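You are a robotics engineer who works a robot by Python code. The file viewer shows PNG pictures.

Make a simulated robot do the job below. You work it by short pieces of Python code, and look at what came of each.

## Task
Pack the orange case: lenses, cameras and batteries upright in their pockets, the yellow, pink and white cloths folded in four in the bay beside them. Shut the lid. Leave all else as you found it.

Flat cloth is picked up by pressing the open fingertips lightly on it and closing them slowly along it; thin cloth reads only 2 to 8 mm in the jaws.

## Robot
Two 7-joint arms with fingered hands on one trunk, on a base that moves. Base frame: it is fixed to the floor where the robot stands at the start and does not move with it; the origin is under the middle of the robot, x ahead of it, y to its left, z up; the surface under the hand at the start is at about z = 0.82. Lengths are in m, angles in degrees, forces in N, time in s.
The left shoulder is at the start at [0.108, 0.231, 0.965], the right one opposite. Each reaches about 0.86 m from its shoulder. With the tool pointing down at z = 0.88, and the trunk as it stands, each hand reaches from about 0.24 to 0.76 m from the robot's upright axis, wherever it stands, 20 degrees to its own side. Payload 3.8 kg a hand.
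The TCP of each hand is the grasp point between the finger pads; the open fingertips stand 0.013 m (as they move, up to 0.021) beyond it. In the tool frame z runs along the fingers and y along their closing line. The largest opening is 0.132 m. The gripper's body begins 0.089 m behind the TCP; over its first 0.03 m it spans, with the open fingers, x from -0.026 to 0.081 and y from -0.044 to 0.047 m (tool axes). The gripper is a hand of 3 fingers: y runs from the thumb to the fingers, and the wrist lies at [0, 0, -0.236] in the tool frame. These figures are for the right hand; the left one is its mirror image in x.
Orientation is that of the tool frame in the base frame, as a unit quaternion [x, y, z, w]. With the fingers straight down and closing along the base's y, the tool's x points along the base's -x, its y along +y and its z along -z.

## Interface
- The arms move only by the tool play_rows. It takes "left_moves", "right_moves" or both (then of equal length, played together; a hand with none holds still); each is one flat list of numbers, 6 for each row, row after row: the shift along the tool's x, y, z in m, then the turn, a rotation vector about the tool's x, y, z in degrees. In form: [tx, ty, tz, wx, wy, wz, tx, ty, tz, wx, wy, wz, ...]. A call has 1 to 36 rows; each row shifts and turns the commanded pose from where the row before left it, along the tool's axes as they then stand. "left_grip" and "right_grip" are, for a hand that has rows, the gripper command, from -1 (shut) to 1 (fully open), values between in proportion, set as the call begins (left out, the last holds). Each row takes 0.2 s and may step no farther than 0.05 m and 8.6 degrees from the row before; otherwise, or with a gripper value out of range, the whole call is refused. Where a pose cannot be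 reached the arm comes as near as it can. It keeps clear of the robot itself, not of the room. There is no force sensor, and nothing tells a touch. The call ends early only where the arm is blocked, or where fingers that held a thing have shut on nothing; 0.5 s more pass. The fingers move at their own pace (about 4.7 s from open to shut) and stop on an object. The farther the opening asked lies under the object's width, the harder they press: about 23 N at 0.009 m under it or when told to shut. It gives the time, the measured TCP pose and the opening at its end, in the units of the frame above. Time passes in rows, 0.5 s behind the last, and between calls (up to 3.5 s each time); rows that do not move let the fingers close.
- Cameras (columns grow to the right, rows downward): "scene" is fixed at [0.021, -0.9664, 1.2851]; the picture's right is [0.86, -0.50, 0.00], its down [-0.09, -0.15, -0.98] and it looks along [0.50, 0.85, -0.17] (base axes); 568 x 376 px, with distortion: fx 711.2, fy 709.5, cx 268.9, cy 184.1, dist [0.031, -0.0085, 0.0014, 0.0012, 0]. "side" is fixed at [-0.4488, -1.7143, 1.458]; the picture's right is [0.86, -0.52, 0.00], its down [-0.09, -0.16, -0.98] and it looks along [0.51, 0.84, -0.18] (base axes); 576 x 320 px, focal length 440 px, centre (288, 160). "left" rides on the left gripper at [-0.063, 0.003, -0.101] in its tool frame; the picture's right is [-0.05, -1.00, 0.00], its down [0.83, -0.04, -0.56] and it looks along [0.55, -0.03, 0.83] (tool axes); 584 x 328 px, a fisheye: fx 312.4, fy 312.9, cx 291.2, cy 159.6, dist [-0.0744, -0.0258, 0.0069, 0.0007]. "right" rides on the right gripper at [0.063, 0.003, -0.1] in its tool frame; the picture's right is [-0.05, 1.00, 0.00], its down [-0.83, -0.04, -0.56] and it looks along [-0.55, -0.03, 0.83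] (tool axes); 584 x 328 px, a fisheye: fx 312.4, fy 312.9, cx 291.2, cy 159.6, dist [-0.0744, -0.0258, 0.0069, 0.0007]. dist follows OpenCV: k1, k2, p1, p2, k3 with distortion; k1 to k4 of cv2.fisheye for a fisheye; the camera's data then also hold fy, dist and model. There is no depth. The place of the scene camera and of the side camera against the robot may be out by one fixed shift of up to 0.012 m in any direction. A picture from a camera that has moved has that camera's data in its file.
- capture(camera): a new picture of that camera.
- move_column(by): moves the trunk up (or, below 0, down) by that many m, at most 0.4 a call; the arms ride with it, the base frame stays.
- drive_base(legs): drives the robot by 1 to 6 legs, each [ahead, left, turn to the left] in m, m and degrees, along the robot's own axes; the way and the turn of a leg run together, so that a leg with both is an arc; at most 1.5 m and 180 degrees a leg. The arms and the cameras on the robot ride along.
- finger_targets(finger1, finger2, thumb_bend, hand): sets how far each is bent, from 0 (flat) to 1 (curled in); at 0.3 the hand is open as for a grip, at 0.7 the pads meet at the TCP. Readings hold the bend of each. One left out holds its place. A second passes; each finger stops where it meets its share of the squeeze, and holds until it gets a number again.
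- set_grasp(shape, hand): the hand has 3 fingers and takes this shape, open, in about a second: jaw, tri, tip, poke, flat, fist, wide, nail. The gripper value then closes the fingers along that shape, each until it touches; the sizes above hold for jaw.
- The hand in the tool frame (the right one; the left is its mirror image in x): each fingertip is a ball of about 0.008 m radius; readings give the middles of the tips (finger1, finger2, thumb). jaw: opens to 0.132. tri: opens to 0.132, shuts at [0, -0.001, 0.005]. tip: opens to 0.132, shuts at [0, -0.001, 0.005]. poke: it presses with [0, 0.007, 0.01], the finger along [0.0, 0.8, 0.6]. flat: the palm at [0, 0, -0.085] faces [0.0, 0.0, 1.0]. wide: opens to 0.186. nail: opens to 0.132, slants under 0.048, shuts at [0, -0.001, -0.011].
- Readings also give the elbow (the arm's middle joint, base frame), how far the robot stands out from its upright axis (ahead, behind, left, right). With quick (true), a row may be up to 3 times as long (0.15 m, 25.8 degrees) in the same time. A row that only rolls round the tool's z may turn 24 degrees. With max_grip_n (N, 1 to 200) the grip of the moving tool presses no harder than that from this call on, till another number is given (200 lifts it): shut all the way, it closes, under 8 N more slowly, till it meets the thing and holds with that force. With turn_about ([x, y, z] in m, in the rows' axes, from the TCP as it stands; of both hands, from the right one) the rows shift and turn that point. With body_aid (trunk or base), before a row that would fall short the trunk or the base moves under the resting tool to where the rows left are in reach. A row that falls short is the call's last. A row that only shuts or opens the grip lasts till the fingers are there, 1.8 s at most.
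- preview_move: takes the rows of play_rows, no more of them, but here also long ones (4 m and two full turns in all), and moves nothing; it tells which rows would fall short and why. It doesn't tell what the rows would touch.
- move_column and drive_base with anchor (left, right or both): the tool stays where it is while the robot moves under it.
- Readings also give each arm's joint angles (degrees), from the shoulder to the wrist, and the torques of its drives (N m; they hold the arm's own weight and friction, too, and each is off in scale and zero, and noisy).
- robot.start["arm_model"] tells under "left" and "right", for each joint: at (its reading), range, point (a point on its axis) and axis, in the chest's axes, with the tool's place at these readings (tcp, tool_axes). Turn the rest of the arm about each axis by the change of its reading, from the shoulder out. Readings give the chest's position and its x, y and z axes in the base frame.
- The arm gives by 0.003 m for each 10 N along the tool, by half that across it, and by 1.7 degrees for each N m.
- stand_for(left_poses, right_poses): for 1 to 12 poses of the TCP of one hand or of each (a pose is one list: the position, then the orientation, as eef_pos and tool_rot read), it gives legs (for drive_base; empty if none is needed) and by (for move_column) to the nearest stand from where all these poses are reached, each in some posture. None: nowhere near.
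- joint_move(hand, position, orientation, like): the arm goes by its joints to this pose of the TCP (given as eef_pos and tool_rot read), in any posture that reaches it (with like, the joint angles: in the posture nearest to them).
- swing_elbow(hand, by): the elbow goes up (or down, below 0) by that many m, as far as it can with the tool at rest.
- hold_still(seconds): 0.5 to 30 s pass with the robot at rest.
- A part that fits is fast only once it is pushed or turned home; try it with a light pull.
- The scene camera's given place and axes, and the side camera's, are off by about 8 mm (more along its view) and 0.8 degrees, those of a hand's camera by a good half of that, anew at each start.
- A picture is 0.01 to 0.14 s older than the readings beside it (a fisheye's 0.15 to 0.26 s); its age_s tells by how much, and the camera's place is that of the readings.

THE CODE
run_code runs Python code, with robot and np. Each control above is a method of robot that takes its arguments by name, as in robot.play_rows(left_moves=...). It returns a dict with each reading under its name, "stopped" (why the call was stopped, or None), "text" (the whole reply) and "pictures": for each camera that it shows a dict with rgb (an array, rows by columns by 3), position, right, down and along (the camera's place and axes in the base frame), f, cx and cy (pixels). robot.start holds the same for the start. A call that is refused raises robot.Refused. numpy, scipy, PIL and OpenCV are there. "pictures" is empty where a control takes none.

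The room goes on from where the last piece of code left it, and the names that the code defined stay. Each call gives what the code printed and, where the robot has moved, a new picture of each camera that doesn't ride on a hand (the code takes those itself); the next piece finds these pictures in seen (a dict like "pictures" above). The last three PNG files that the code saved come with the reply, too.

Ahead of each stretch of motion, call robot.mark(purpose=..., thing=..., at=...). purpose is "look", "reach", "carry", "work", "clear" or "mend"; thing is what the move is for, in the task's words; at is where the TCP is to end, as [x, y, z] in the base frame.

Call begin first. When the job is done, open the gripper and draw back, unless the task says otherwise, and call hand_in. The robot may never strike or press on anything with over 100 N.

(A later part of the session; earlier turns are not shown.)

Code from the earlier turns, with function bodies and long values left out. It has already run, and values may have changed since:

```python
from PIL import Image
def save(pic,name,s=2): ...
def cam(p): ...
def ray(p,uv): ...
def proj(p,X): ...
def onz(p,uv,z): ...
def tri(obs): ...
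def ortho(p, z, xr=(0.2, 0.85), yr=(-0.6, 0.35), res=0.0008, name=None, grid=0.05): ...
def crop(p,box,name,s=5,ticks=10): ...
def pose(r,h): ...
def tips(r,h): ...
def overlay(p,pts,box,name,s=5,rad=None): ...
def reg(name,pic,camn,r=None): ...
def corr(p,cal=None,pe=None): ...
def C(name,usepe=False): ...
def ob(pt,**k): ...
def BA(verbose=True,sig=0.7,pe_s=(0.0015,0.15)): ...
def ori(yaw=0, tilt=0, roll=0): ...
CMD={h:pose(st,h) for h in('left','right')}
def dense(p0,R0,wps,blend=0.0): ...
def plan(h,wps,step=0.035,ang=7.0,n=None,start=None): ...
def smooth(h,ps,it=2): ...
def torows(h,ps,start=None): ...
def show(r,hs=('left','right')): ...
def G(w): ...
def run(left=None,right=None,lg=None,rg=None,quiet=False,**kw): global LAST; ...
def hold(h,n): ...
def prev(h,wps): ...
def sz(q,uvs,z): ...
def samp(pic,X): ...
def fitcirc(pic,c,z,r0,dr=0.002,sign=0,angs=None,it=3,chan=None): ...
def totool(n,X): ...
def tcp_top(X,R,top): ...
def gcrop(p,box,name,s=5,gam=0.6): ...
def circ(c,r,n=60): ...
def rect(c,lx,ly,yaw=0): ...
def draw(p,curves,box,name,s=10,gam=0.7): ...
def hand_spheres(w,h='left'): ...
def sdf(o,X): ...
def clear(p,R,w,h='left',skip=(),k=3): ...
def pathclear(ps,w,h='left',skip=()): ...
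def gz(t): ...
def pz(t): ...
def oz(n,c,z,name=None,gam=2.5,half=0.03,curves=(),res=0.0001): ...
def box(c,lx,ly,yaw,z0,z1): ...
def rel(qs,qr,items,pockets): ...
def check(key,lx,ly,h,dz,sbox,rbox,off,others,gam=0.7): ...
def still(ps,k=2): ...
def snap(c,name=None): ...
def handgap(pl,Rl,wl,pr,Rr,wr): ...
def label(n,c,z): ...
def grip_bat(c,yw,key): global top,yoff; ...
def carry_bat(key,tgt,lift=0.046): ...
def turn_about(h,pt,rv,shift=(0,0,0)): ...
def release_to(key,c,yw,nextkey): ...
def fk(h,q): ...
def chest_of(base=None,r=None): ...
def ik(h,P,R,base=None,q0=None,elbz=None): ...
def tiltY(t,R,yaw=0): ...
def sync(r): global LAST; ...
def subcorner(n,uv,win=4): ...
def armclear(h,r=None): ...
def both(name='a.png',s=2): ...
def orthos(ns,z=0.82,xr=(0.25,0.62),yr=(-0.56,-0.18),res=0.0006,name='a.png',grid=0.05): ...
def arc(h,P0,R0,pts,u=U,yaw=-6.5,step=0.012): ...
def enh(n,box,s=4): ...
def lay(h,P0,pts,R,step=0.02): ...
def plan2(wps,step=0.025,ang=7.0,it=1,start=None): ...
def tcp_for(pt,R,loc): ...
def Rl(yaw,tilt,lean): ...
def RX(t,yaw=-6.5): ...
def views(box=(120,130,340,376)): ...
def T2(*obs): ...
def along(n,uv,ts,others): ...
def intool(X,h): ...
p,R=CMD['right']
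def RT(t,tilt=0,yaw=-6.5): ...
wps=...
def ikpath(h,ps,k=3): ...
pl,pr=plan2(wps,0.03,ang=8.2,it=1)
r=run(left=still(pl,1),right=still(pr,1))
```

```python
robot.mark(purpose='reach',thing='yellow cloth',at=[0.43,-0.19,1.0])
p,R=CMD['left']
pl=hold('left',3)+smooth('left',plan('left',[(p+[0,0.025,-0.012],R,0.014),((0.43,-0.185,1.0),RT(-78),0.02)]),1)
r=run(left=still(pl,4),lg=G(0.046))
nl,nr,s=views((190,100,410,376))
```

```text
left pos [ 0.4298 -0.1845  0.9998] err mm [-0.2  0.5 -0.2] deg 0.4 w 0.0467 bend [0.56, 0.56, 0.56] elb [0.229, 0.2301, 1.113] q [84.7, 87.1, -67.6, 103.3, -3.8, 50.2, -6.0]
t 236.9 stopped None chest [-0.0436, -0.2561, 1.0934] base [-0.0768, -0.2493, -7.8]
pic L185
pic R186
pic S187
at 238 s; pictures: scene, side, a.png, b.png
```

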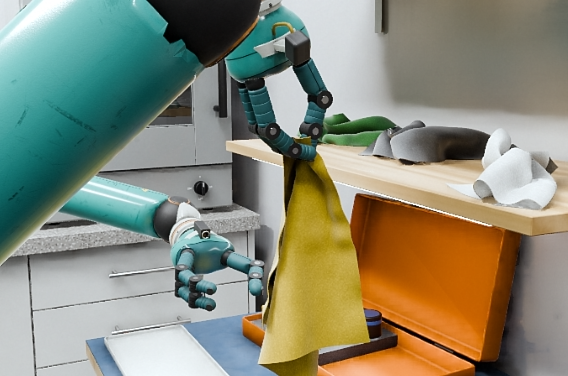

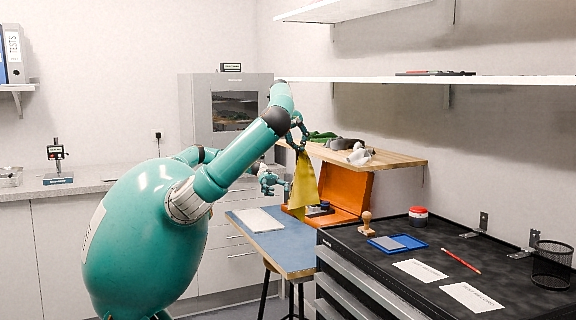

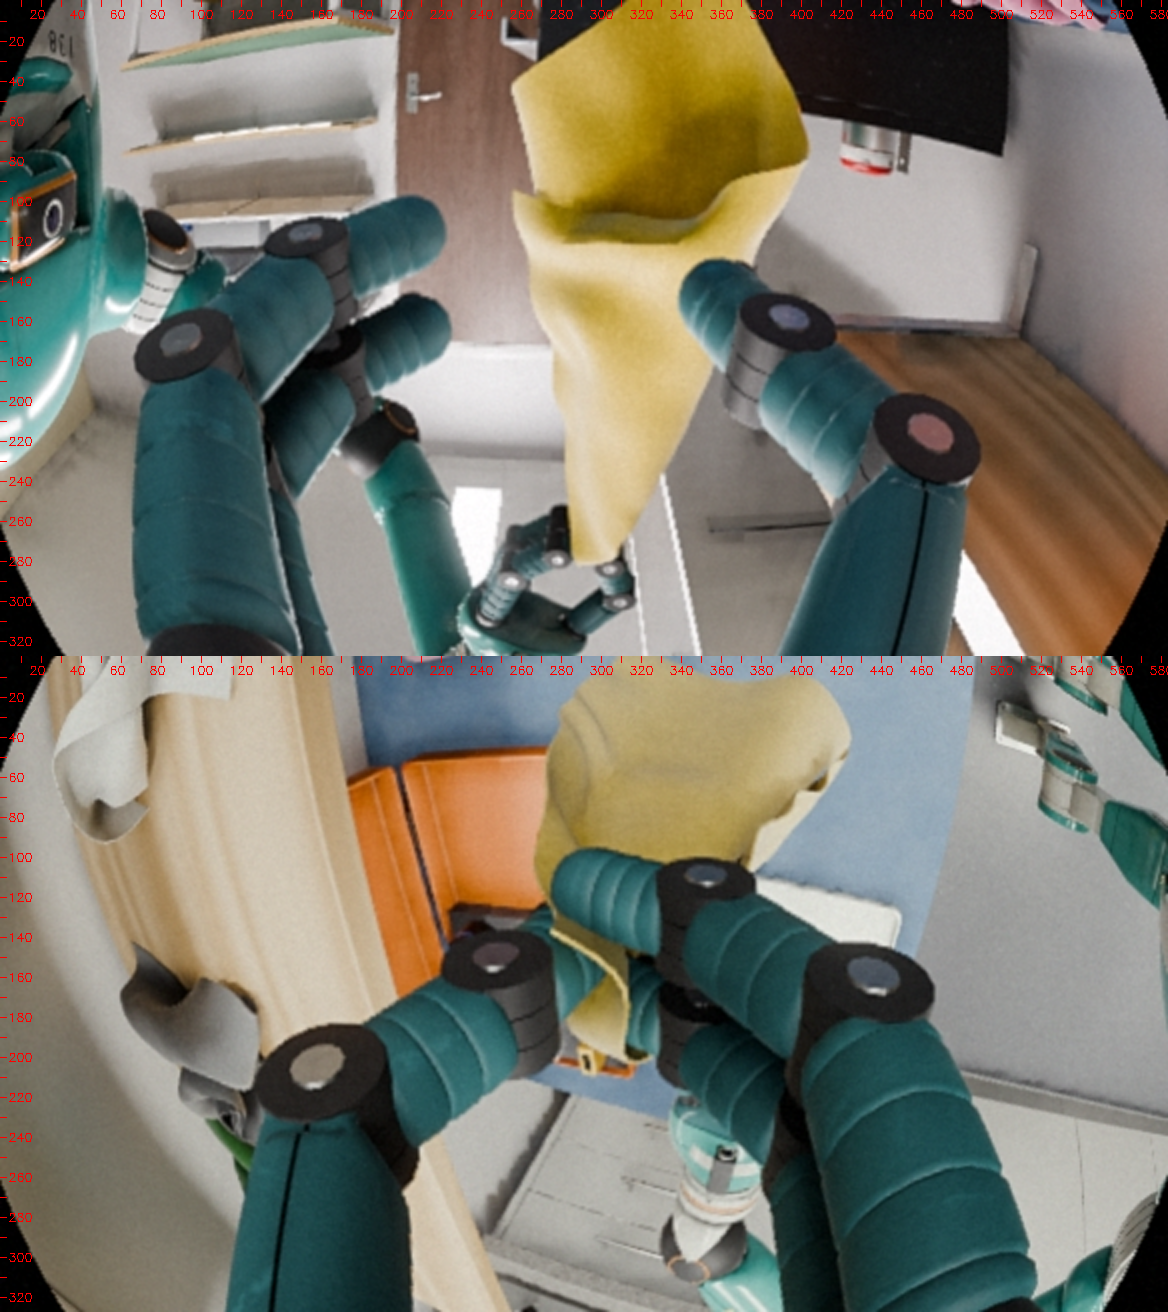

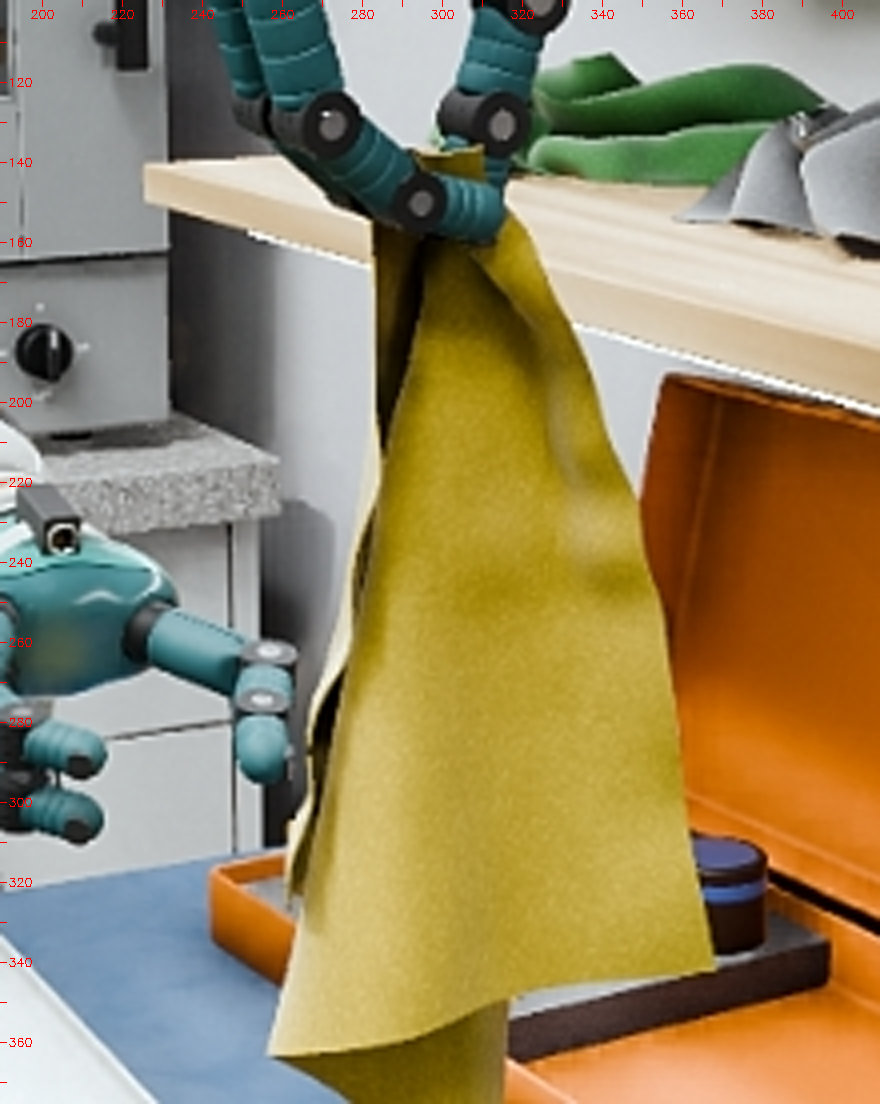

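```python
PIN=np.array([0.431,-0.338,1.195])
def along(n,uv,ts,others,pin=None):
    o,d=ray(C(n),uv)
    for t in ts:
        X=o+d[0]*t; print(round(t,3),X.round(4),[np.round(proj(C(k),X),0).ravel().tolist() for k in others],'' if pin is None else round(float(np.linalg.norm(X-pin)),3))
along('L185',(256,95),np.arange(0.19,0.30,0.012),['S187','R186'],PIN); print()
along('L185',(290,119),np.arange(0.17,0.28,0.012),['S187','R186'],PIN); print()
along('L185',(340,119),np.arange(0.17,0.28,0.012),['S187','R186'],PIN)
Image.fromarray(np.hstack([enh('L185',(240,20,420,200),4),enh('R186',(300,0,480,180),4)])).save('a.png')
Image.fromarray(enh('S187',(245,240,305,376),7)).save('b.png')
```

```text
0.19 [ 0.4053 -0.2528  0.9914] [[241.0, 318.0], [404.0, 103.0]] 0.222
0.202 [ 0.4028 -0.2644  0.9935] [[244.0, 320.0], [406.0, 94.0]] 0.216
0.214 [ 0.4004 -0.276   0.9955] [[247.0, 322.0], [409.0, 85.0]] 0.211
0.226 [ 0.3979 -0.2875  0.9975] [[250.0, 324.0], [411.0, 75.0]] 0.206
0.238 [ 0.3954 -0.2991  0.9996] [[253.0, 325.0], [413.0, 66.0]] 0.202
0.25 [ 0.393  -0.3107  1.0016] [[256.0, 327.0], [416.0, 55.0]] 0.199
0.262 [ 0.3905 -0.3222  1.0036] [[260.0, 329.0], [418.0, 45.0]] 0.196
0.274 [ 0.3881 -0.3338  1.0057] [[263.0, 331.0], [420.0, 34.0]] 0.194
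0.286 [ 0.3856 -0.3454  1.0077] [[267.0, 333.0], [423.0, 23.0]] 0.193
0.298 [ 0.3831 -0.357   1.0097] [[270.0, 335.0], [425.0, 11.0]] 0.192

0.17 [ 0.4284 -0.2339  1.0004] [[250.0, 303.0], [382.0, 121.0]] 0.221
0.182 [ 0.4273 -0.2455  1.0033] [[254.0, 304.0], [382.0, 113.0]] 0.213
0.194 [ 0.4262 -0.257   1.0062] [[258.0, 304.0], [383.0, 104.0]] 0.205
0.206 [ 0.4251 -0.2686  1.0091] [[262.0, 305.0], [383.0, 95.0]] 0.199
0.218 [ 0.424  -0.2802  1.012 ] [[266.0, 305.0], [384.0, 86.0]] 0.192
0.23 [ 0.4229 -0.2918  1.0149] [[270.0, 306.0], [384.0, 76.0]] 0.186
0.242 [ 0.4218 -0.3034  1.0178] [[275.0, 307.0], [385.0, 66.0]] 0.181
0.254 [ 0.4206 -0.315   1.0207] [[279.0, 307.0], [385.0, 55.0]] 0.176
0.266 [ 0.4195 -0.3266  1.0236] [[284.0, 308.0], [386.0, 44.0]] 0.172
0.278 [ 0.4184 -0.3382  1.0265] [[289.0, 308.0], [386.0, 32.0]] 0.169

0.17 [ 0.4555 -0.2347  0.9984] [[269.0, 301.0], [357.0, 117.0]] 0.223
0.182 [ 0.4563 -0.2464  1.0012] [[274.0, 301.0], [356.0, 109.0]] 0.216
0.194 [ 0.4571 -0.258   1.0039] [[280.0, 302.0], [354.0, 100.0]] 0.209
0.206 [ 0.4579 -0.2697  1.0067] [[286.0, 302.0], [352.0, 91.0]] 0.202
0.218 [ 0.4587 -0.2813  1.0095] [[292.0, 302.0], [350.0, 82.0]] 0.196
0.23 [ 0.4595 -0.293   1.0122] [[298.0, 303.0], [347.0, 72.0]] 0.19
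0.242 [ 0.4603 -0.3046  1.015 ] [[304.0, 303.0], [345.0, 62.0]] 0.185
0.254 [ 0.4611 -0.3163  1.0178] [[310.0, 304.0], [342.0, 51.0]] 0.181
0.266 [ 0.4619 -0.3279  1.0205] [[317.0, 304.0], [339.0, 40.0]] 0.177
0.278 [ 0.4627 -0.3396  1.0233] [[323.0, 304.0], [336.0, 29.0]] 0.175
at 238 s; pictures: a.png, b.png
```

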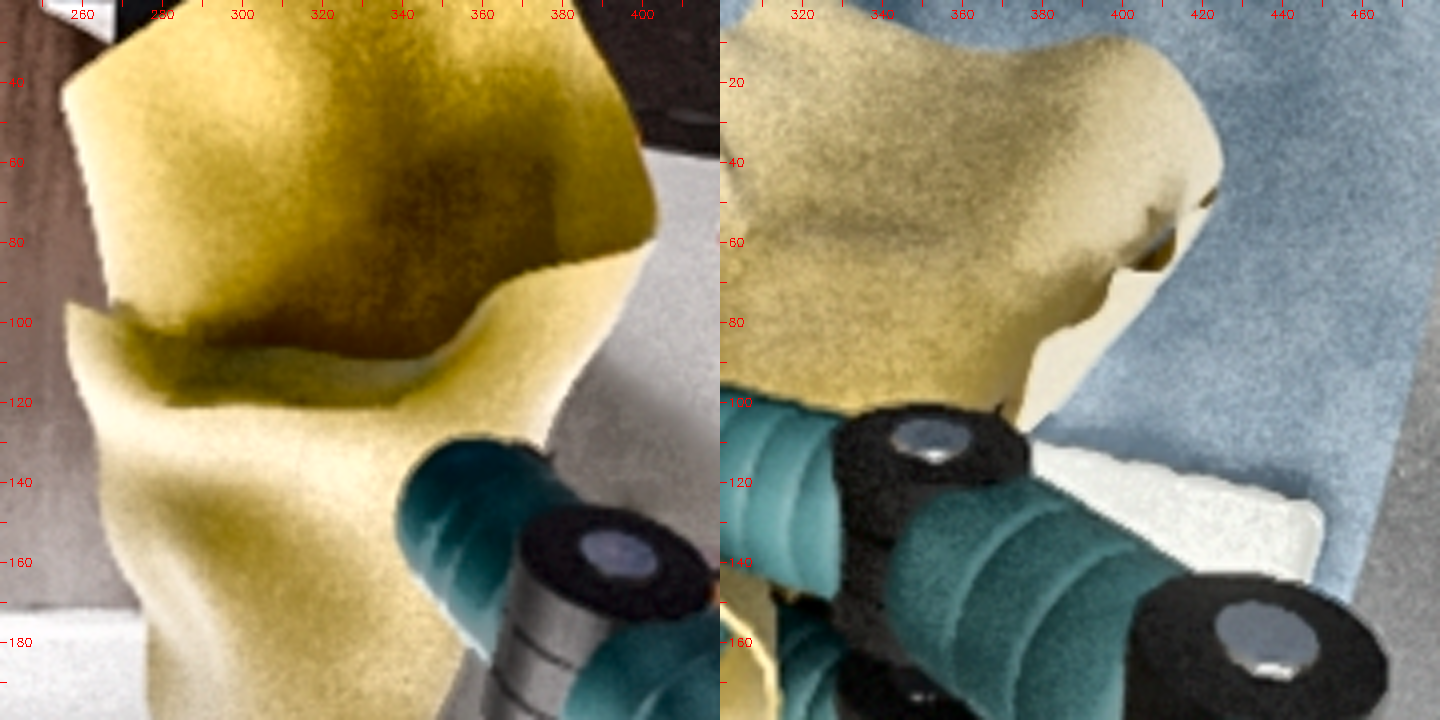

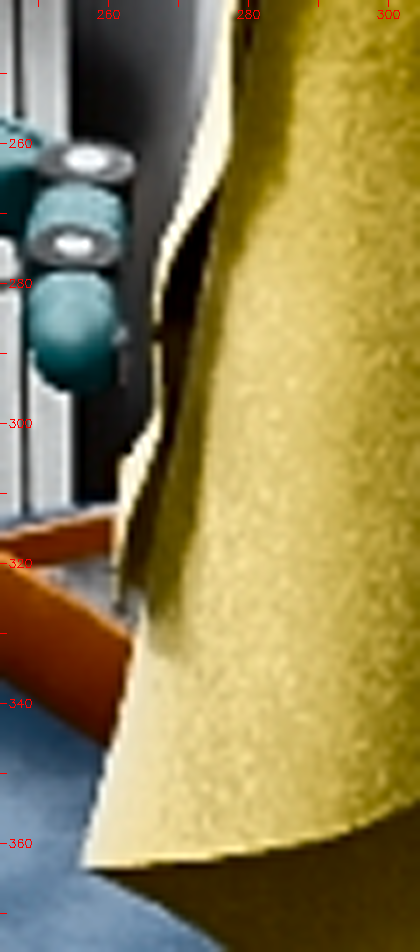

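```python
for P in [(0.45,-0.40,1.19),(0.45,-0.45,1.19),(0.44,-0.36,1.19)]:
  for t,tl,yw in [(-25,30,-6.5),(-25,25,-25),(-35,30,-6.5),(-20,15,-25),(-20,30,-35)]:
    print(P,t,tl,yw,ik('right',P,RT(t,tl,yw)),clear(P,RT(t,tl,yw),0,'right',k=1))
```

```text
(0.45, -0.4, 1.19) -25 30 -6.5 (array([ 160.,   41., -100.,   81.,  100., -103., -112.]), 0.0, array([ 0.188, -0.535,  1.347])) [('shelf', 92.6)]
(0.45, -0.4, 1.19) -25 25 -25 (array([ 158.,   31., -102.,   61.,  106., -114., -107.]), 0.0, array([ 0.208, -0.485,  1.33 ])) [('shelf', 92.8)]
(0.45, -0.4, 1.19) -35 30 -6.5 (array([ 160.,   34., -104.,   75.,   99., -109., -112.]), 0.0, array([ 0.195, -0.497,  1.344])) [('shelf', 92.9)]
(0.45, -0.4, 1.19) -20 15 -25 (array([ 156.,   32., -100.,   54.,  111., -115., -114.]), 0.0, array([ 0.215, -0.491,  1.323])) [('shelf', 90.1)]
(0.45, -0.4, 1.19) -20 30 -35 (array([ 158.,   32., -103.,   63.,  106., -112.,  -96.]), 0.0, array([ 0.205, -0.487,  1.334])) [('shelf', 94.1)]
(0.45, -0.45, 1.19) -25 30 -6.5 (array([ 159.,   49., -100.,   87.,   98., -102., -114.]), 0.0, array([ 0.178, -0.578,  1.344])) [('shelf', 87.4)]
(0.45, -0.45, 1.19) -25 25 -25 (array([ 157.,   39., -103.,   68.,  104., -112., -108.]), 0.0, array([ 0.201, -0.529,  1.335])) [('shelf', 87.8)]
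(0.45, -0.45, 1.19) -35 30 -6.5 (array([ 160.,   42., -104.,   82.,   96., -108., -113.]), 0.0, array([ 0.188, -0.542,  1.346])) [('shelf', 87.7)]
(0.45, -0.45, 1.19) -20 15 -25 (array([ 155.,   40., -100.,   60.,  109., -114., -116.]), 0.0, array([ 0.209, -0.535,  1.325])) [('shelf', 85.4)]
(0.45, -0.45, 1.19) -20 30 -35 (array([ 158.,   40., -104.,   70.,  104., -111.,  -98.]), 0.0, array([ 0.198, -0.531,  1.337])) [('shelf', 88.9)]
(0.44, -0.36, 1.19) -25 30 -6.5 (array([ 161.,   35.,  -99.,   78.,  102., -104., -109.]), 0.0, array([ 0.19 , -0.503,  1.349])) [('shelf', 106.1)]
(0.44, -0.36, 1.19) -25 25 -25 (array([ 159.,   26., -102.,   57.,  108., -115., -105.]), 0.0, array([ 0.207, -0.453,  1.328])) [('shelf', 105.8)]
(0.44, -0.36, 1.19) -35 30 -6.5 (array([ 161.,   28., -103.,   71.,  101., -110., -111.]), 0.0, array([ 0.195, -0.464,  1.343])) [('shelf', 106.4)]
(0.44, -0.36, 1.19) -20 15 -25 (array([ 158.,   26., -102.,   50.,  115., -115., -112.]), 0.0, array([ 0.211, -0.458,  1.325])) [('shelf', 102.4)]
(0.44, -0.36, 1.19) -20 30 -35 (array([ 159.,   26., -102.,   59.,  108., -114.,  -95.]), 0.0, array([ 0.205, -0.455,  1.331])) [('shelf', 107.6)]
at 238 s; pictures: none, as the robot has not moved
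```

```python
robot.mark(purpose='mend',thing='yellow cloth',at=[0.44,-0.37,1.195])
print(robot.capture(camera='scene')['t'] if 't' in robot.capture(camera='scene') else '')
Rh=RT(-28,24,-12); P=np.array([0.44,-0.37,1.195])
pr=plan('right',[(P,Rh)],ang=8.3)
pr+=[(P+[0,0.0,0.03],Rh),(P+[0,0.0,-0.035],Rh),(P+[0,0,0.03],Rh),(P+[0,0,-0.03],Rh),(P,Rh)]
print(pathclear(pr,0,'right'),ik('right',P+[0,0,0.03],Rh))
r=run(right=still(pr,5),quick=True)
nl,nr,s=views((200,100,420,376))
```

```text
[('shelf', 92.8), ('upper', 145.0), ('chest', 262.9), ('stamp', 288.1)] (array([ 161.,   29., -100.,   59.,  105., -114., -119.]), 0.0, array([ 0.194, -0.467,  1.344]))
right pos [ 0.4396 -0.3697  1.1951] err mm [-0.4  0.3  0.1] deg 0.6 w 0.0 bend [0.73, 0.72, 0.7] elb [0.1989, -0.4791, 1.3391] q [159.9, 30.7, -99.9, 66.4, 104.8, -111.6, -113.6]
t 241.0 stopped None chest [-0.0431, -0.2561, 1.0925] base [-0.0767, -0.2493, -7.8]
pic L188
pic R189
pic S190
at 242 s; pictures: scene, side, a.png, b.png
```

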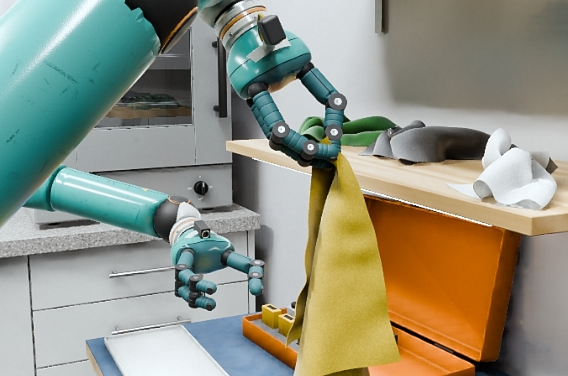

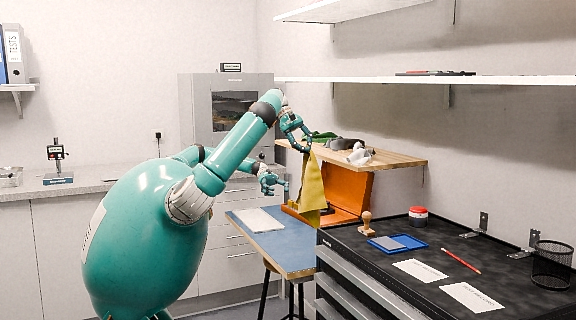

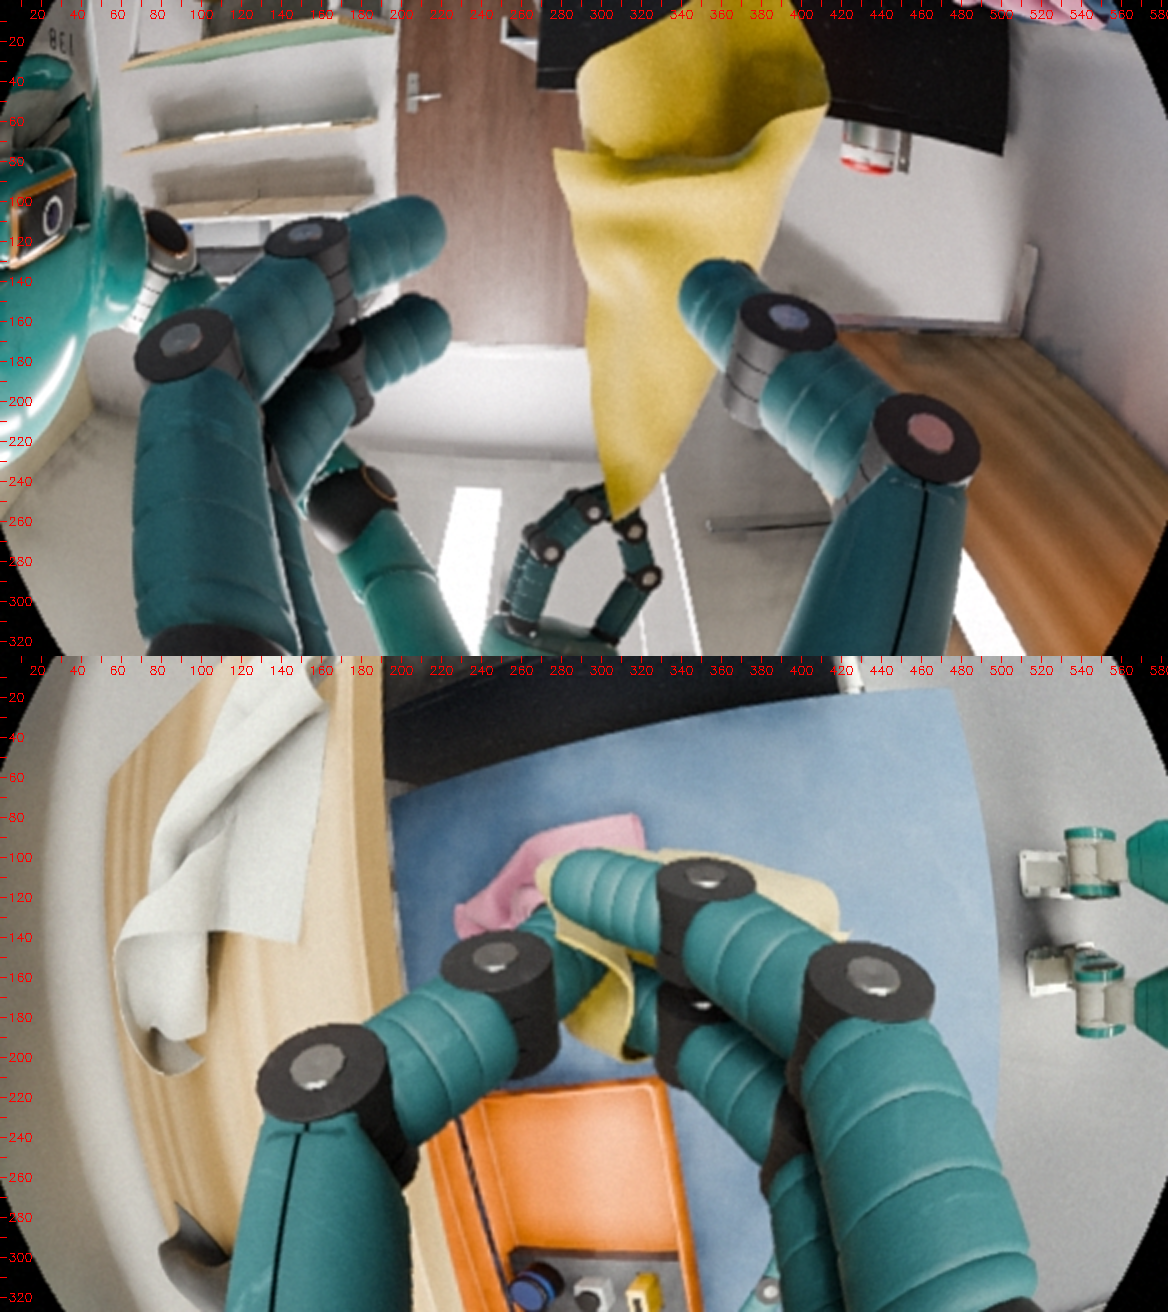

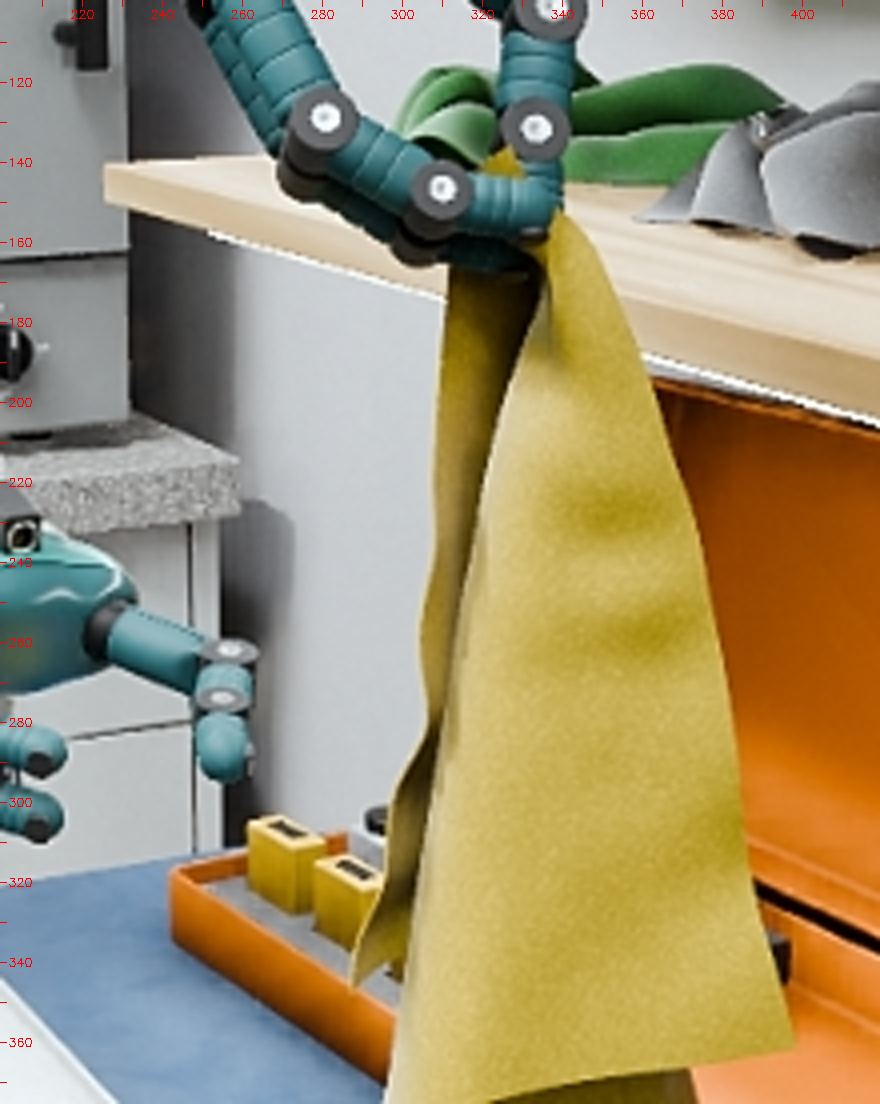

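```python
TL=T2(('S190',(287,346)),('L188',(276,74)),('R189',(424,139)))
PIN=np.array([0.441,-0.371,1.19]); print(np.linalg.norm(TL-PIN))
for uv in [(293,77),(310,80),(345,82),(375,70),(413,51)]:
    o,d=ray(C('L188'),uv)
    for t in np.arange(0.22,0.36,0.02):
        X=o+d[0]*t
        print(uv,round(t,2),X.round(3),np.round(proj(C('S190'),X)).ravel(),round(float(np.linalg.norm(X-PIN)),3),round(float(np.linalg.norm(X-TL)),3))
Image.fromarray(np.hstack([enh('L188',(260,10,420,170),5),np.pad(enh('S190',(275,280,335,376),8),((0,32),(0,0),(0,0)))])).save('a.png')
print('white corner',T2(('R189',(148,143)),('S190',(446,183))))
```

```text
[ 0.403  -0.354   0.9906] [0.0027, 0.002, 0.0011]
0.20368361574414187
(293, 77) 0.22 [ 0.424 -0.288  0.984] [270. 331.] 0.223 0.07
(293, 77) 0.24 [ 0.422 -0.307  0.986] [277. 335.] 0.215 0.051
(293, 77) 0.26 [ 0.42  -0.327  0.988] [285. 339.] 0.208 0.032
(293, 77) 0.28 [ 0.419 -0.347  0.99 ] [294. 343.] 0.203 0.017
(293, 77) 0.3 [ 0.417 -0.367  0.992] [303. 348.] 0.199 0.019
(293, 77) 0.32 [ 0.415 -0.387  0.994] [312. 352.] 0.198 0.035
(293, 77) 0.34 [ 0.413 -0.406  0.997] [322. 357.] 0.199 0.054
(310, 80) 0.22 [ 0.436 -0.288  0.985] [279. 328.] 0.221 0.074
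(310, 80) 0.24 [ 0.435 -0.308  0.987] [287. 331.] 0.212 0.056
(310, 80) 0.26 [ 0.434 -0.328  0.99 ] [296. 335.] 0.205 0.041
(310, 80) 0.28 [ 0.434 -0.348  0.992] [306. 339.] 0.2 0.031
(310, 80) 0.3 [ 0.433 -0.368  0.994] [316. 343.] 0.196 0.033
(310, 80) 0.32 [ 0.432 -0.387  0.997] [326. 347.] 0.194 0.045
(310, 80) 0.34 [ 0.432 -0.407  0.999] [337. 352.] 0.195 0.061
(345, 82) 0.22 [ 0.461 -0.288  0.984] [296. 324.] 0.223 0.088
(345, 82) 0.24 [ 0.462 -0.308  0.987] [307. 327.] 0.214 0.075
(345, 82) 0.26 [ 0.464 -0.327  0.989] [318. 330.] 0.207 0.066
(345, 82) 0.28 [ 0.465 -0.347  0.991] [329. 334.] 0.202 0.062
(345, 82) 0.3 [ 0.467 -0.367  0.993] [341. 337.] 0.198 0.065
(345, 82) 0.32 [ 0.468 -0.387  0.996] [353. 341.] 0.197 0.073
(345, 82) 0.34 [ 0.469 -0.407  0.998] [366. 345.] 0.197 0.085
(375, 70) 0.22 [ 0.481 -0.286  0.973] [310. 329.] 0.236 0.105
(375, 70) 0.24 [ 0.484 -0.306  0.975] [322. 333.] 0.229 0.096
(375, 70) 0.26 [ 0.488 -0.326  0.976] [334. 336.] 0.224 0.09
(375, 70) 0.28 [ 0.491 -0.345  0.977] [347. 340.] 0.22 0.089
(375, 70) 0.3 [ 0.494 -0.365  0.978] [360. 344.] 0.218 0.093
(375, 70) 0.32 [ 0.498 -0.385  0.98 ] [374. 349.] 0.218 0.1
(375, 70) 0.34 [ 0.501 -0.404  0.981] [388. 353.] 0.22 0.111
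(413, 51) 0.22 [ 0.506 -0.281  0.956] [324. 337.] 0.259 0.131
(413, 51) 0.24 [ 0.512 -0.3    0.955] [337. 342.] 0.255 0.127
(413, 51) 0.26 [ 0.518 -0.319  0.955] [351. 346.] 0.252 0.125
(413, 51) 0.28 [ 0.523 -0.338  0.955] [365. 351.] 0.251 0.127
(413, 51) 0.3 [ 0.529 -0.357  0.954] [379. 356.] 0.252 0.131
(413, 51) 0.32 [ 0.535 -0.377  0.954] [394. 361.] 0.254 0.138
(413, 51) 0.34 [ 0.54  -0.396  0.954] [410. 366.] 0.258 0.148
[ 0.5806 -0.401   1.156 ] [0.0019, 0.0019]
white corner [ 0.5806 -0.401   1.156 ]
at 242 s; pictures: a.png
```

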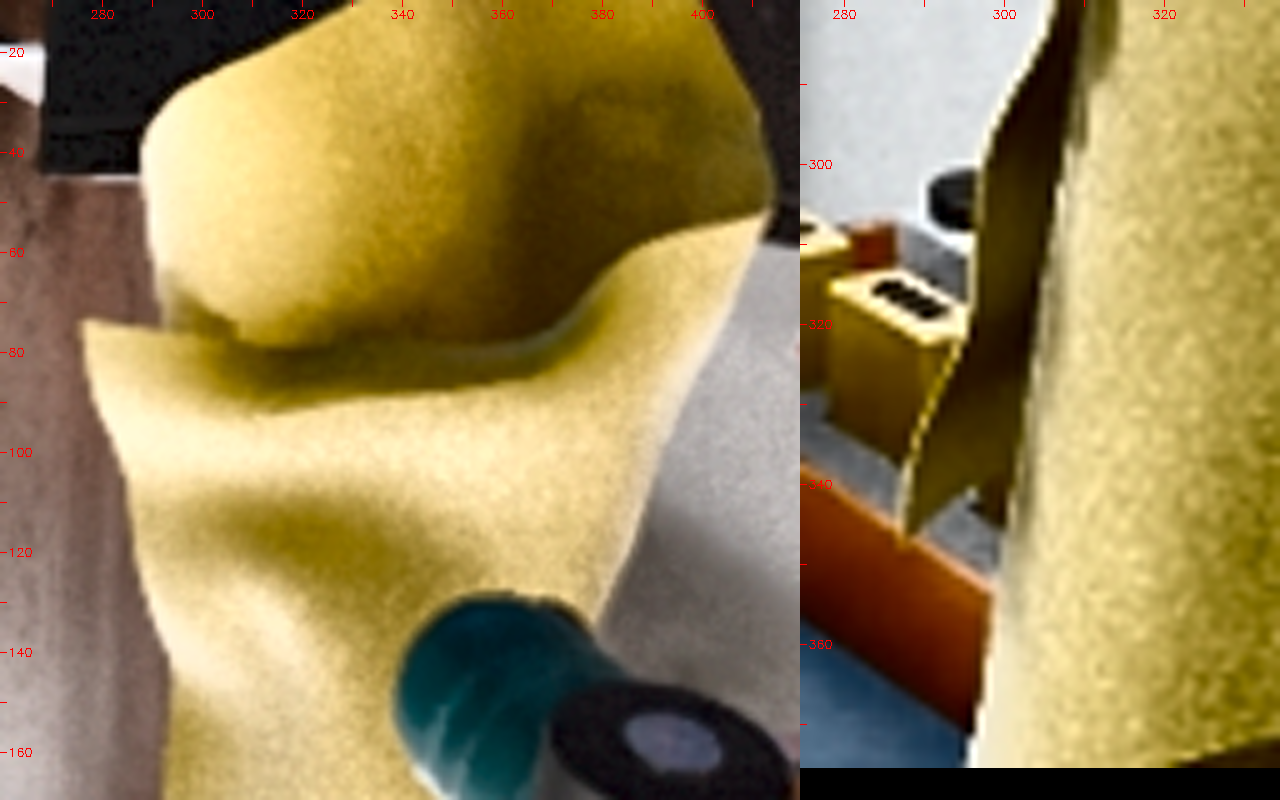

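```python
robot.mark(purpose='reach',thing='yellow cloth',at=[0.428,-0.345,1.003])
Rh=RT(-22,28,-38); P=np.array([0.44,-0.375,1.195])
Rg=RX(-84,42); ez=Rg.apply([0,0,1]); print(ez, Rg.apply([0,1,0]))
pg=np.array([0.428,-0.343,1.003])
print(ik('right',P,Rh),ik('left',pg,Rg),ik('left',pg-ez*0.06,Rg))
pl,pr=plan2([(pg-ez*0.07,Rg,P,Rh)],0.025,ang=8,it=1)
print(len(pl),pathclear(pl,0.034,'left'))
t=robot.preview_move(left_moves=torows('left',pl),right_moves=torows('right',pr))['text'];print(t)
if t.startswith('every'):
    r=run(left=still(pl,4),right=still(pr,4),lg=G(0.034))
    nl,nr,s=views((200,100,420,376))
```

```text
[ 0.6655 -0.7391 -0.1045] [-0.7431 -0.6691 -0.    ]
(array([ 161.,   24., -109.,   53.,  113., -115.,  -98.]), 0.0, array([ 0.201, -0.445,  1.333])) (array([ 85.,  60., -67., 137.,  -6., -55.,  -6.]), 0.0, array([0.31 , 0.128, 1.028])) (array([  36.,  -16.,   -0.,  144.,   25.,  -80., -116.]), 8.3, array([ 0.069, -0.137,  0.784]))
7 [('tray', 101.0), ('table', 112.4), ('shelf', 146.6), ('wallF', 172.4)]
left hand would fall short: row 6, 7 (row 6: joint 4 at its end (1 is at the shoulder); short by 0.007 m and 3.0 degrees; another posture of the arm reaches the last pose; with body_aid the robot looks for a place from which the rows are in reach)
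left fingertips at the last pose, as now bent (base frame): [[0.36, -0.315, 0.998], [0.362, -0.316, 1.022], [0.407, -0.273, 1.01]]
right fingertips at the last pose, as now bent (base frame): [[0.431, -0.384, 1.196], [0.448, -0.369, 1.187], [0.443, -0.379, 1.194]]
at 242 s; pictures: scene, side
```

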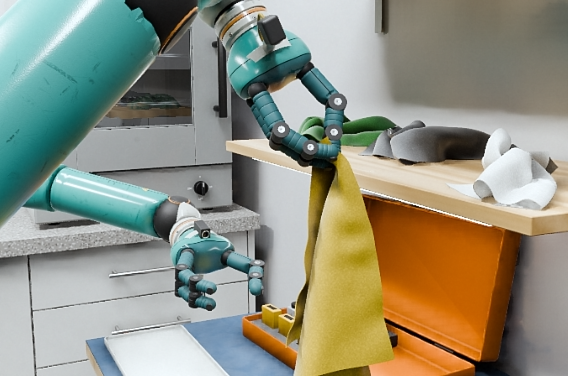

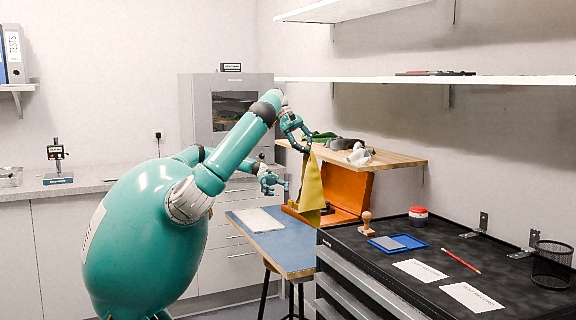

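```python
robot.mark(purpose='reach',thing='yellow cloth',at=[0.44,-0.39,1.003])
Rh=RT(-22,28,-38); P=np.array([0.453,-0.42,1.195])
Rg=RX(-84,38); ez=Rg.apply([0,0,1]); pg=np.array([0.441,-0.388,1.003])
pl,pr=plan2([(pg-ez*0.065,Rg,P,Rh)],0.025,ang=8,it=1)
print(len(pl),pathclear(pl,0.034,'left'),pathclear(pr,0.0,'right'))
t=robot.preview_move(left_moves=torows('left',pl),right_moves=torows('right',pr))['text'];print(t)
if t.startswith('every'):
    r=run(left=still(pl,4),right=still(pr,4),lg=G(0.034))
    nl,nr,s=views((230,100,450,376))
```

```text
7 [('tray', 101.2), ('table', 111.7), ('shelf', 144.0), ('wallF', 168.8)] [('shelf', 91.0), ('upper', 111.6), ('chest', 262.3), ('stamp', 263.8)]
every row is in reach
left fingertips at the last pose, as now bent (base frame): [[0.378, -0.359, 0.998], [0.38, -0.361, 1.022], [0.428, -0.32, 1.01]]
right fingertips at the last pose, as now bent (base frame): [[0.445, -0.429, 1.196], [0.461, -0.414, 1.187], [0.457, -0.424, 1.194]]
left pos [ 0.4004 -0.3368  1.0105] err mm [-0.8  0.3  0.7] deg 0.3 w 0.0343 bend [0.6, 0.59, 0.6] elb [0.292, 0.144, 1.0011] q [77.0, 59.9, -57.2, 141.1, -0.2, -52.0, -15.1]
right pos [ 0.453  -0.4191  1.1956] err mm [0.  0.9 0.6] deg 0.5 w 0.0 bend [0.73, 0.73, 0.7] elb [0.2081, -0.482, 1.3291] q [158.1, 30.7, -105.6, 57.1, 106.6, -115.3, -99.9]
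t 244.6 stopped None chest [-0.0431, -0.2561, 1.0921] base [-0.0767, -0.2493, -7.8]
pic L191
pic R192
pic S193
at 245 s; pictures: scene, side, a.png, b.png
```

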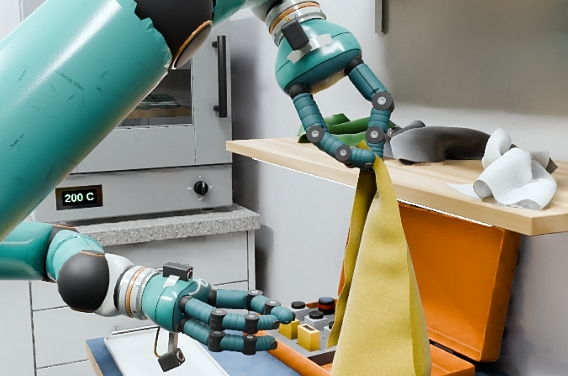

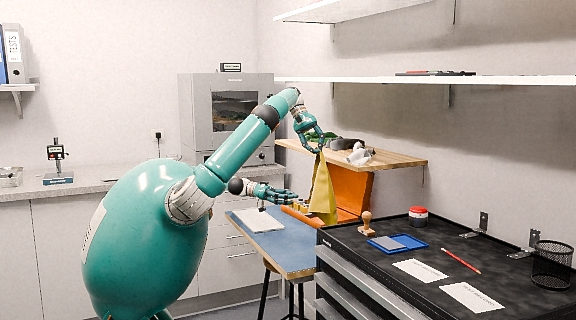

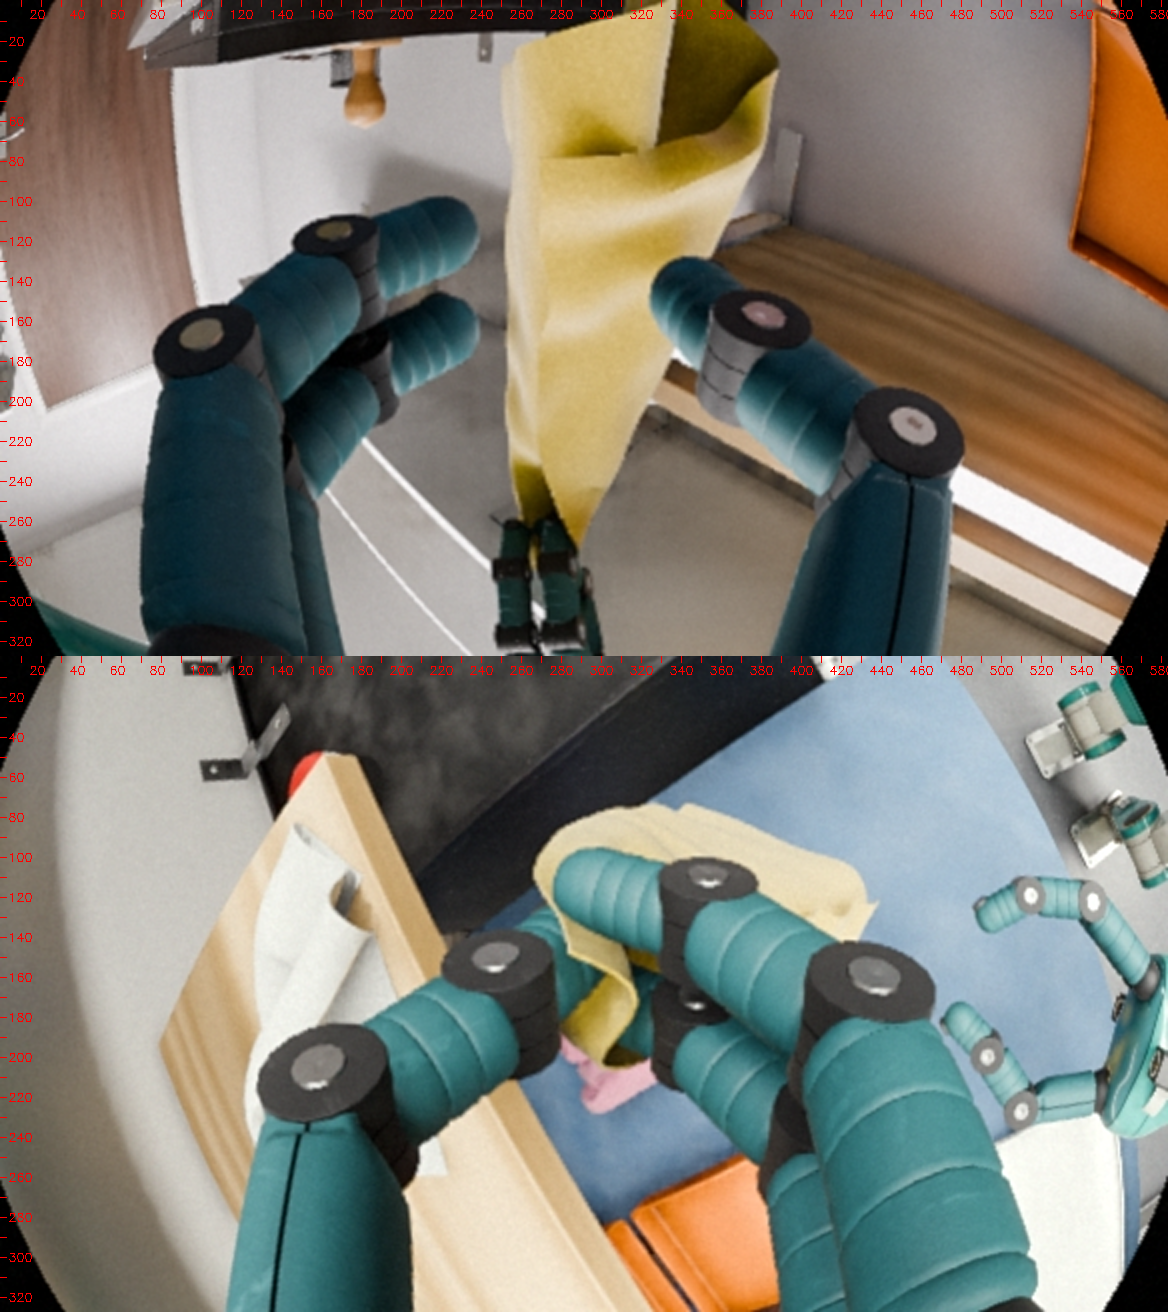

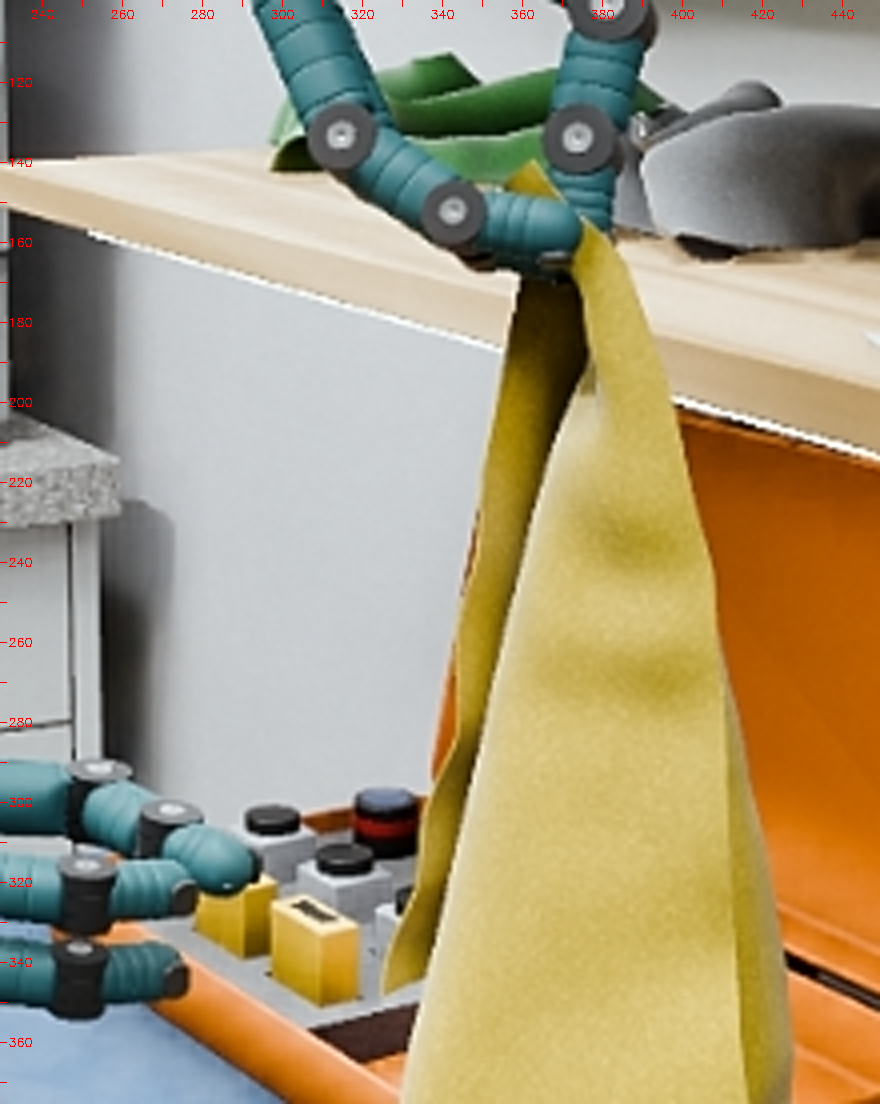

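```python
TL=T2(('S193',(325,348)),('L191',(267,78)),('R192',(439,123))); print(intool(TL,'left'))
# edge higher up, and the other wall's outline
for uv,us in [((269,110),None),((269,140),None),((253,70),None),((254,100),None),((310,77),None),((345,68),None)]:
    o,d=ray(C('L191'),uv)
    for t in np.arange(0.15,0.23,0.0125):
        X=o+d[0]*t
        print(uv,round(t,3),intool(X,'left'),np.round(proj(C('S193'),X)).ravel(),np.round(proj(C('R192'),X)).ravel())
Image.fromarray(np.hstack([enh('L191',(240,10,400,170),5),enh('R192',(340,50,460,210),5)])).save('a.png')
```

```text
[ 0.428  -0.3871  0.996 ] [0.0023, 0.0005, 0.0025]
[-0.0083  0.009   0.0579]
(269, 110) 0.15 [-0.0013  0.0056  0.0317] [301. 335.] [460. 136.]
(269, 110) 0.162 [0.004  0.0063 0.043 ] [311. 333.] [448. 132.]
(269, 110) 0.175 [0.0092 0.0069 0.0543] [322. 331.] [437. 128.]
(269, 110) 0.188 [0.0145 0.0076 0.0656] [333. 329.] [425. 124.]
(269, 110) 0.2 [0.0197 0.0082 0.077 ] [344. 327.] [412. 120.]
(269, 110) 0.213 [0.025  0.0089 0.0883] [355. 325.] [399. 116.]
(269, 110) 0.225 [0.0303 0.0095 0.0996] [366. 323.] [386. 111.]
(269, 140) 0.15 [0.0115 0.005  0.025 ] [296. 322.] [465. 141.]
(269, 140) 0.162 [0.0178 0.0056 0.0358] [306. 319.] [454. 137.]
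(269, 140) 0.175 [0.0241 0.0062 0.0466] [316. 316.] [442. 133.]
(269, 140) 0.188 [0.0304 0.0068 0.0573] [327. 312.] [430. 129.]
(269, 140) 0.2 [0.0368 0.0074 0.0681] [337. 309.] [417. 125.]
(269, 140) 0.213 [0.0431 0.008  0.0789] [348. 306.] [404. 121.]
(269, 140) 0.225 [0.0494 0.0086 0.0896] [359. 302.] [390. 117.]
(253, 70) 0.15 [-0.0194  0.0141  0.038 ] [302. 356.] [457. 124.]
(253, 70) 0.162 [-0.0156  0.0154  0.0498] [313. 355.] [447. 119.]
(253, 70) 0.175 [-0.0119  0.0168  0.0617] [324. 355.] [436. 114.]
(253, 70) 0.188 [-0.0081  0.0181  0.0735] [335. 355.] [424. 110.]
(253, 70) 0.2 [-0.0044  0.0195  0.0854] [346. 355.] [412. 105.]
(253, 70) 0.213 [-0.0006  0.0208  0.0972] [358. 355.] [401. 100.]
(253, 70) 0.225 [0.0031 0.0222 0.1091] [370. 355.] [389.  95.]
(254, 100) 0.15 [-0.0057  0.013   0.033 ] [299. 342.] [461. 128.]
(254, 100) 0.162 [-0.0008  0.0142  0.0445] [310. 340.] [450. 123.]
(254, 100) 0.175 [0.0041 0.0155 0.0559] [320. 339.] [438. 118.]
(254, 100) 0.188 [0.009  0.0168 0.0673] [331. 338.] [427. 113.]
(254, 100) 0.2 [0.0138 0.018  0.0788] [342. 336.] [414. 108.]
(254, 100) 0.213 [0.0187 0.0193 0.0902] [354. 335.] [402. 103.]
(254, 100) 0.225 [0.0236 0.0206 0.1016] [365. 333.] [389.  99.]
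(310, 77) 0.15 [-0.017  -0.0132  0.0377] [310. 344.] [450. 151.]
(310, 77) 0.162 [-0.0131 -0.0142  0.0495] [321. 343.] [439. 149.]
(310, 77) 0.175 [-0.0091 -0.0151  0.0614] [332. 342.] [427. 146.]
(310, 77) 0.188 [-0.0052 -0.016   0.0732] [344. 340.] [415. 144.]
(310, 77) 0.2 [-0.0012 -0.0169  0.085 ] [355. 339.] [403. 141.]
(310, 77) 0.213 [ 0.0027 -0.0179  0.0968] [367. 338.] [391. 139.]
(310, 77) 0.225 [ 0.0067 -0.0188  0.1087] [379. 337.] [378. 136.]
(345, 68) 0.15 [-0.023  -0.0296  0.0374] [314. 343.] [446. 166.]
(345, 68) 0.162 [-0.0195 -0.0319  0.0492] [325. 342.] [435. 165.]
(345, 68) 0.175 [-0.0161 -0.0341  0.061 ] [336. 341.] [424. 163.]
(345, 68) 0.188 [-0.0126 -0.0364  0.0728] [347. 340.] [412. 162.]
(345, 68) 0.2 [-0.0092 -0.0387  0.0846] [359. 339.] [400. 161.]
(345, 68) 0.213 [-0.0057 -0.041   0.0964] [370. 338.] [388. 160.]
(345, 68) 0.225 [-0.0023 -0.0433  0.1082] [382. 336.] [376. 159.]
at 245 s; pictures: a.png
```

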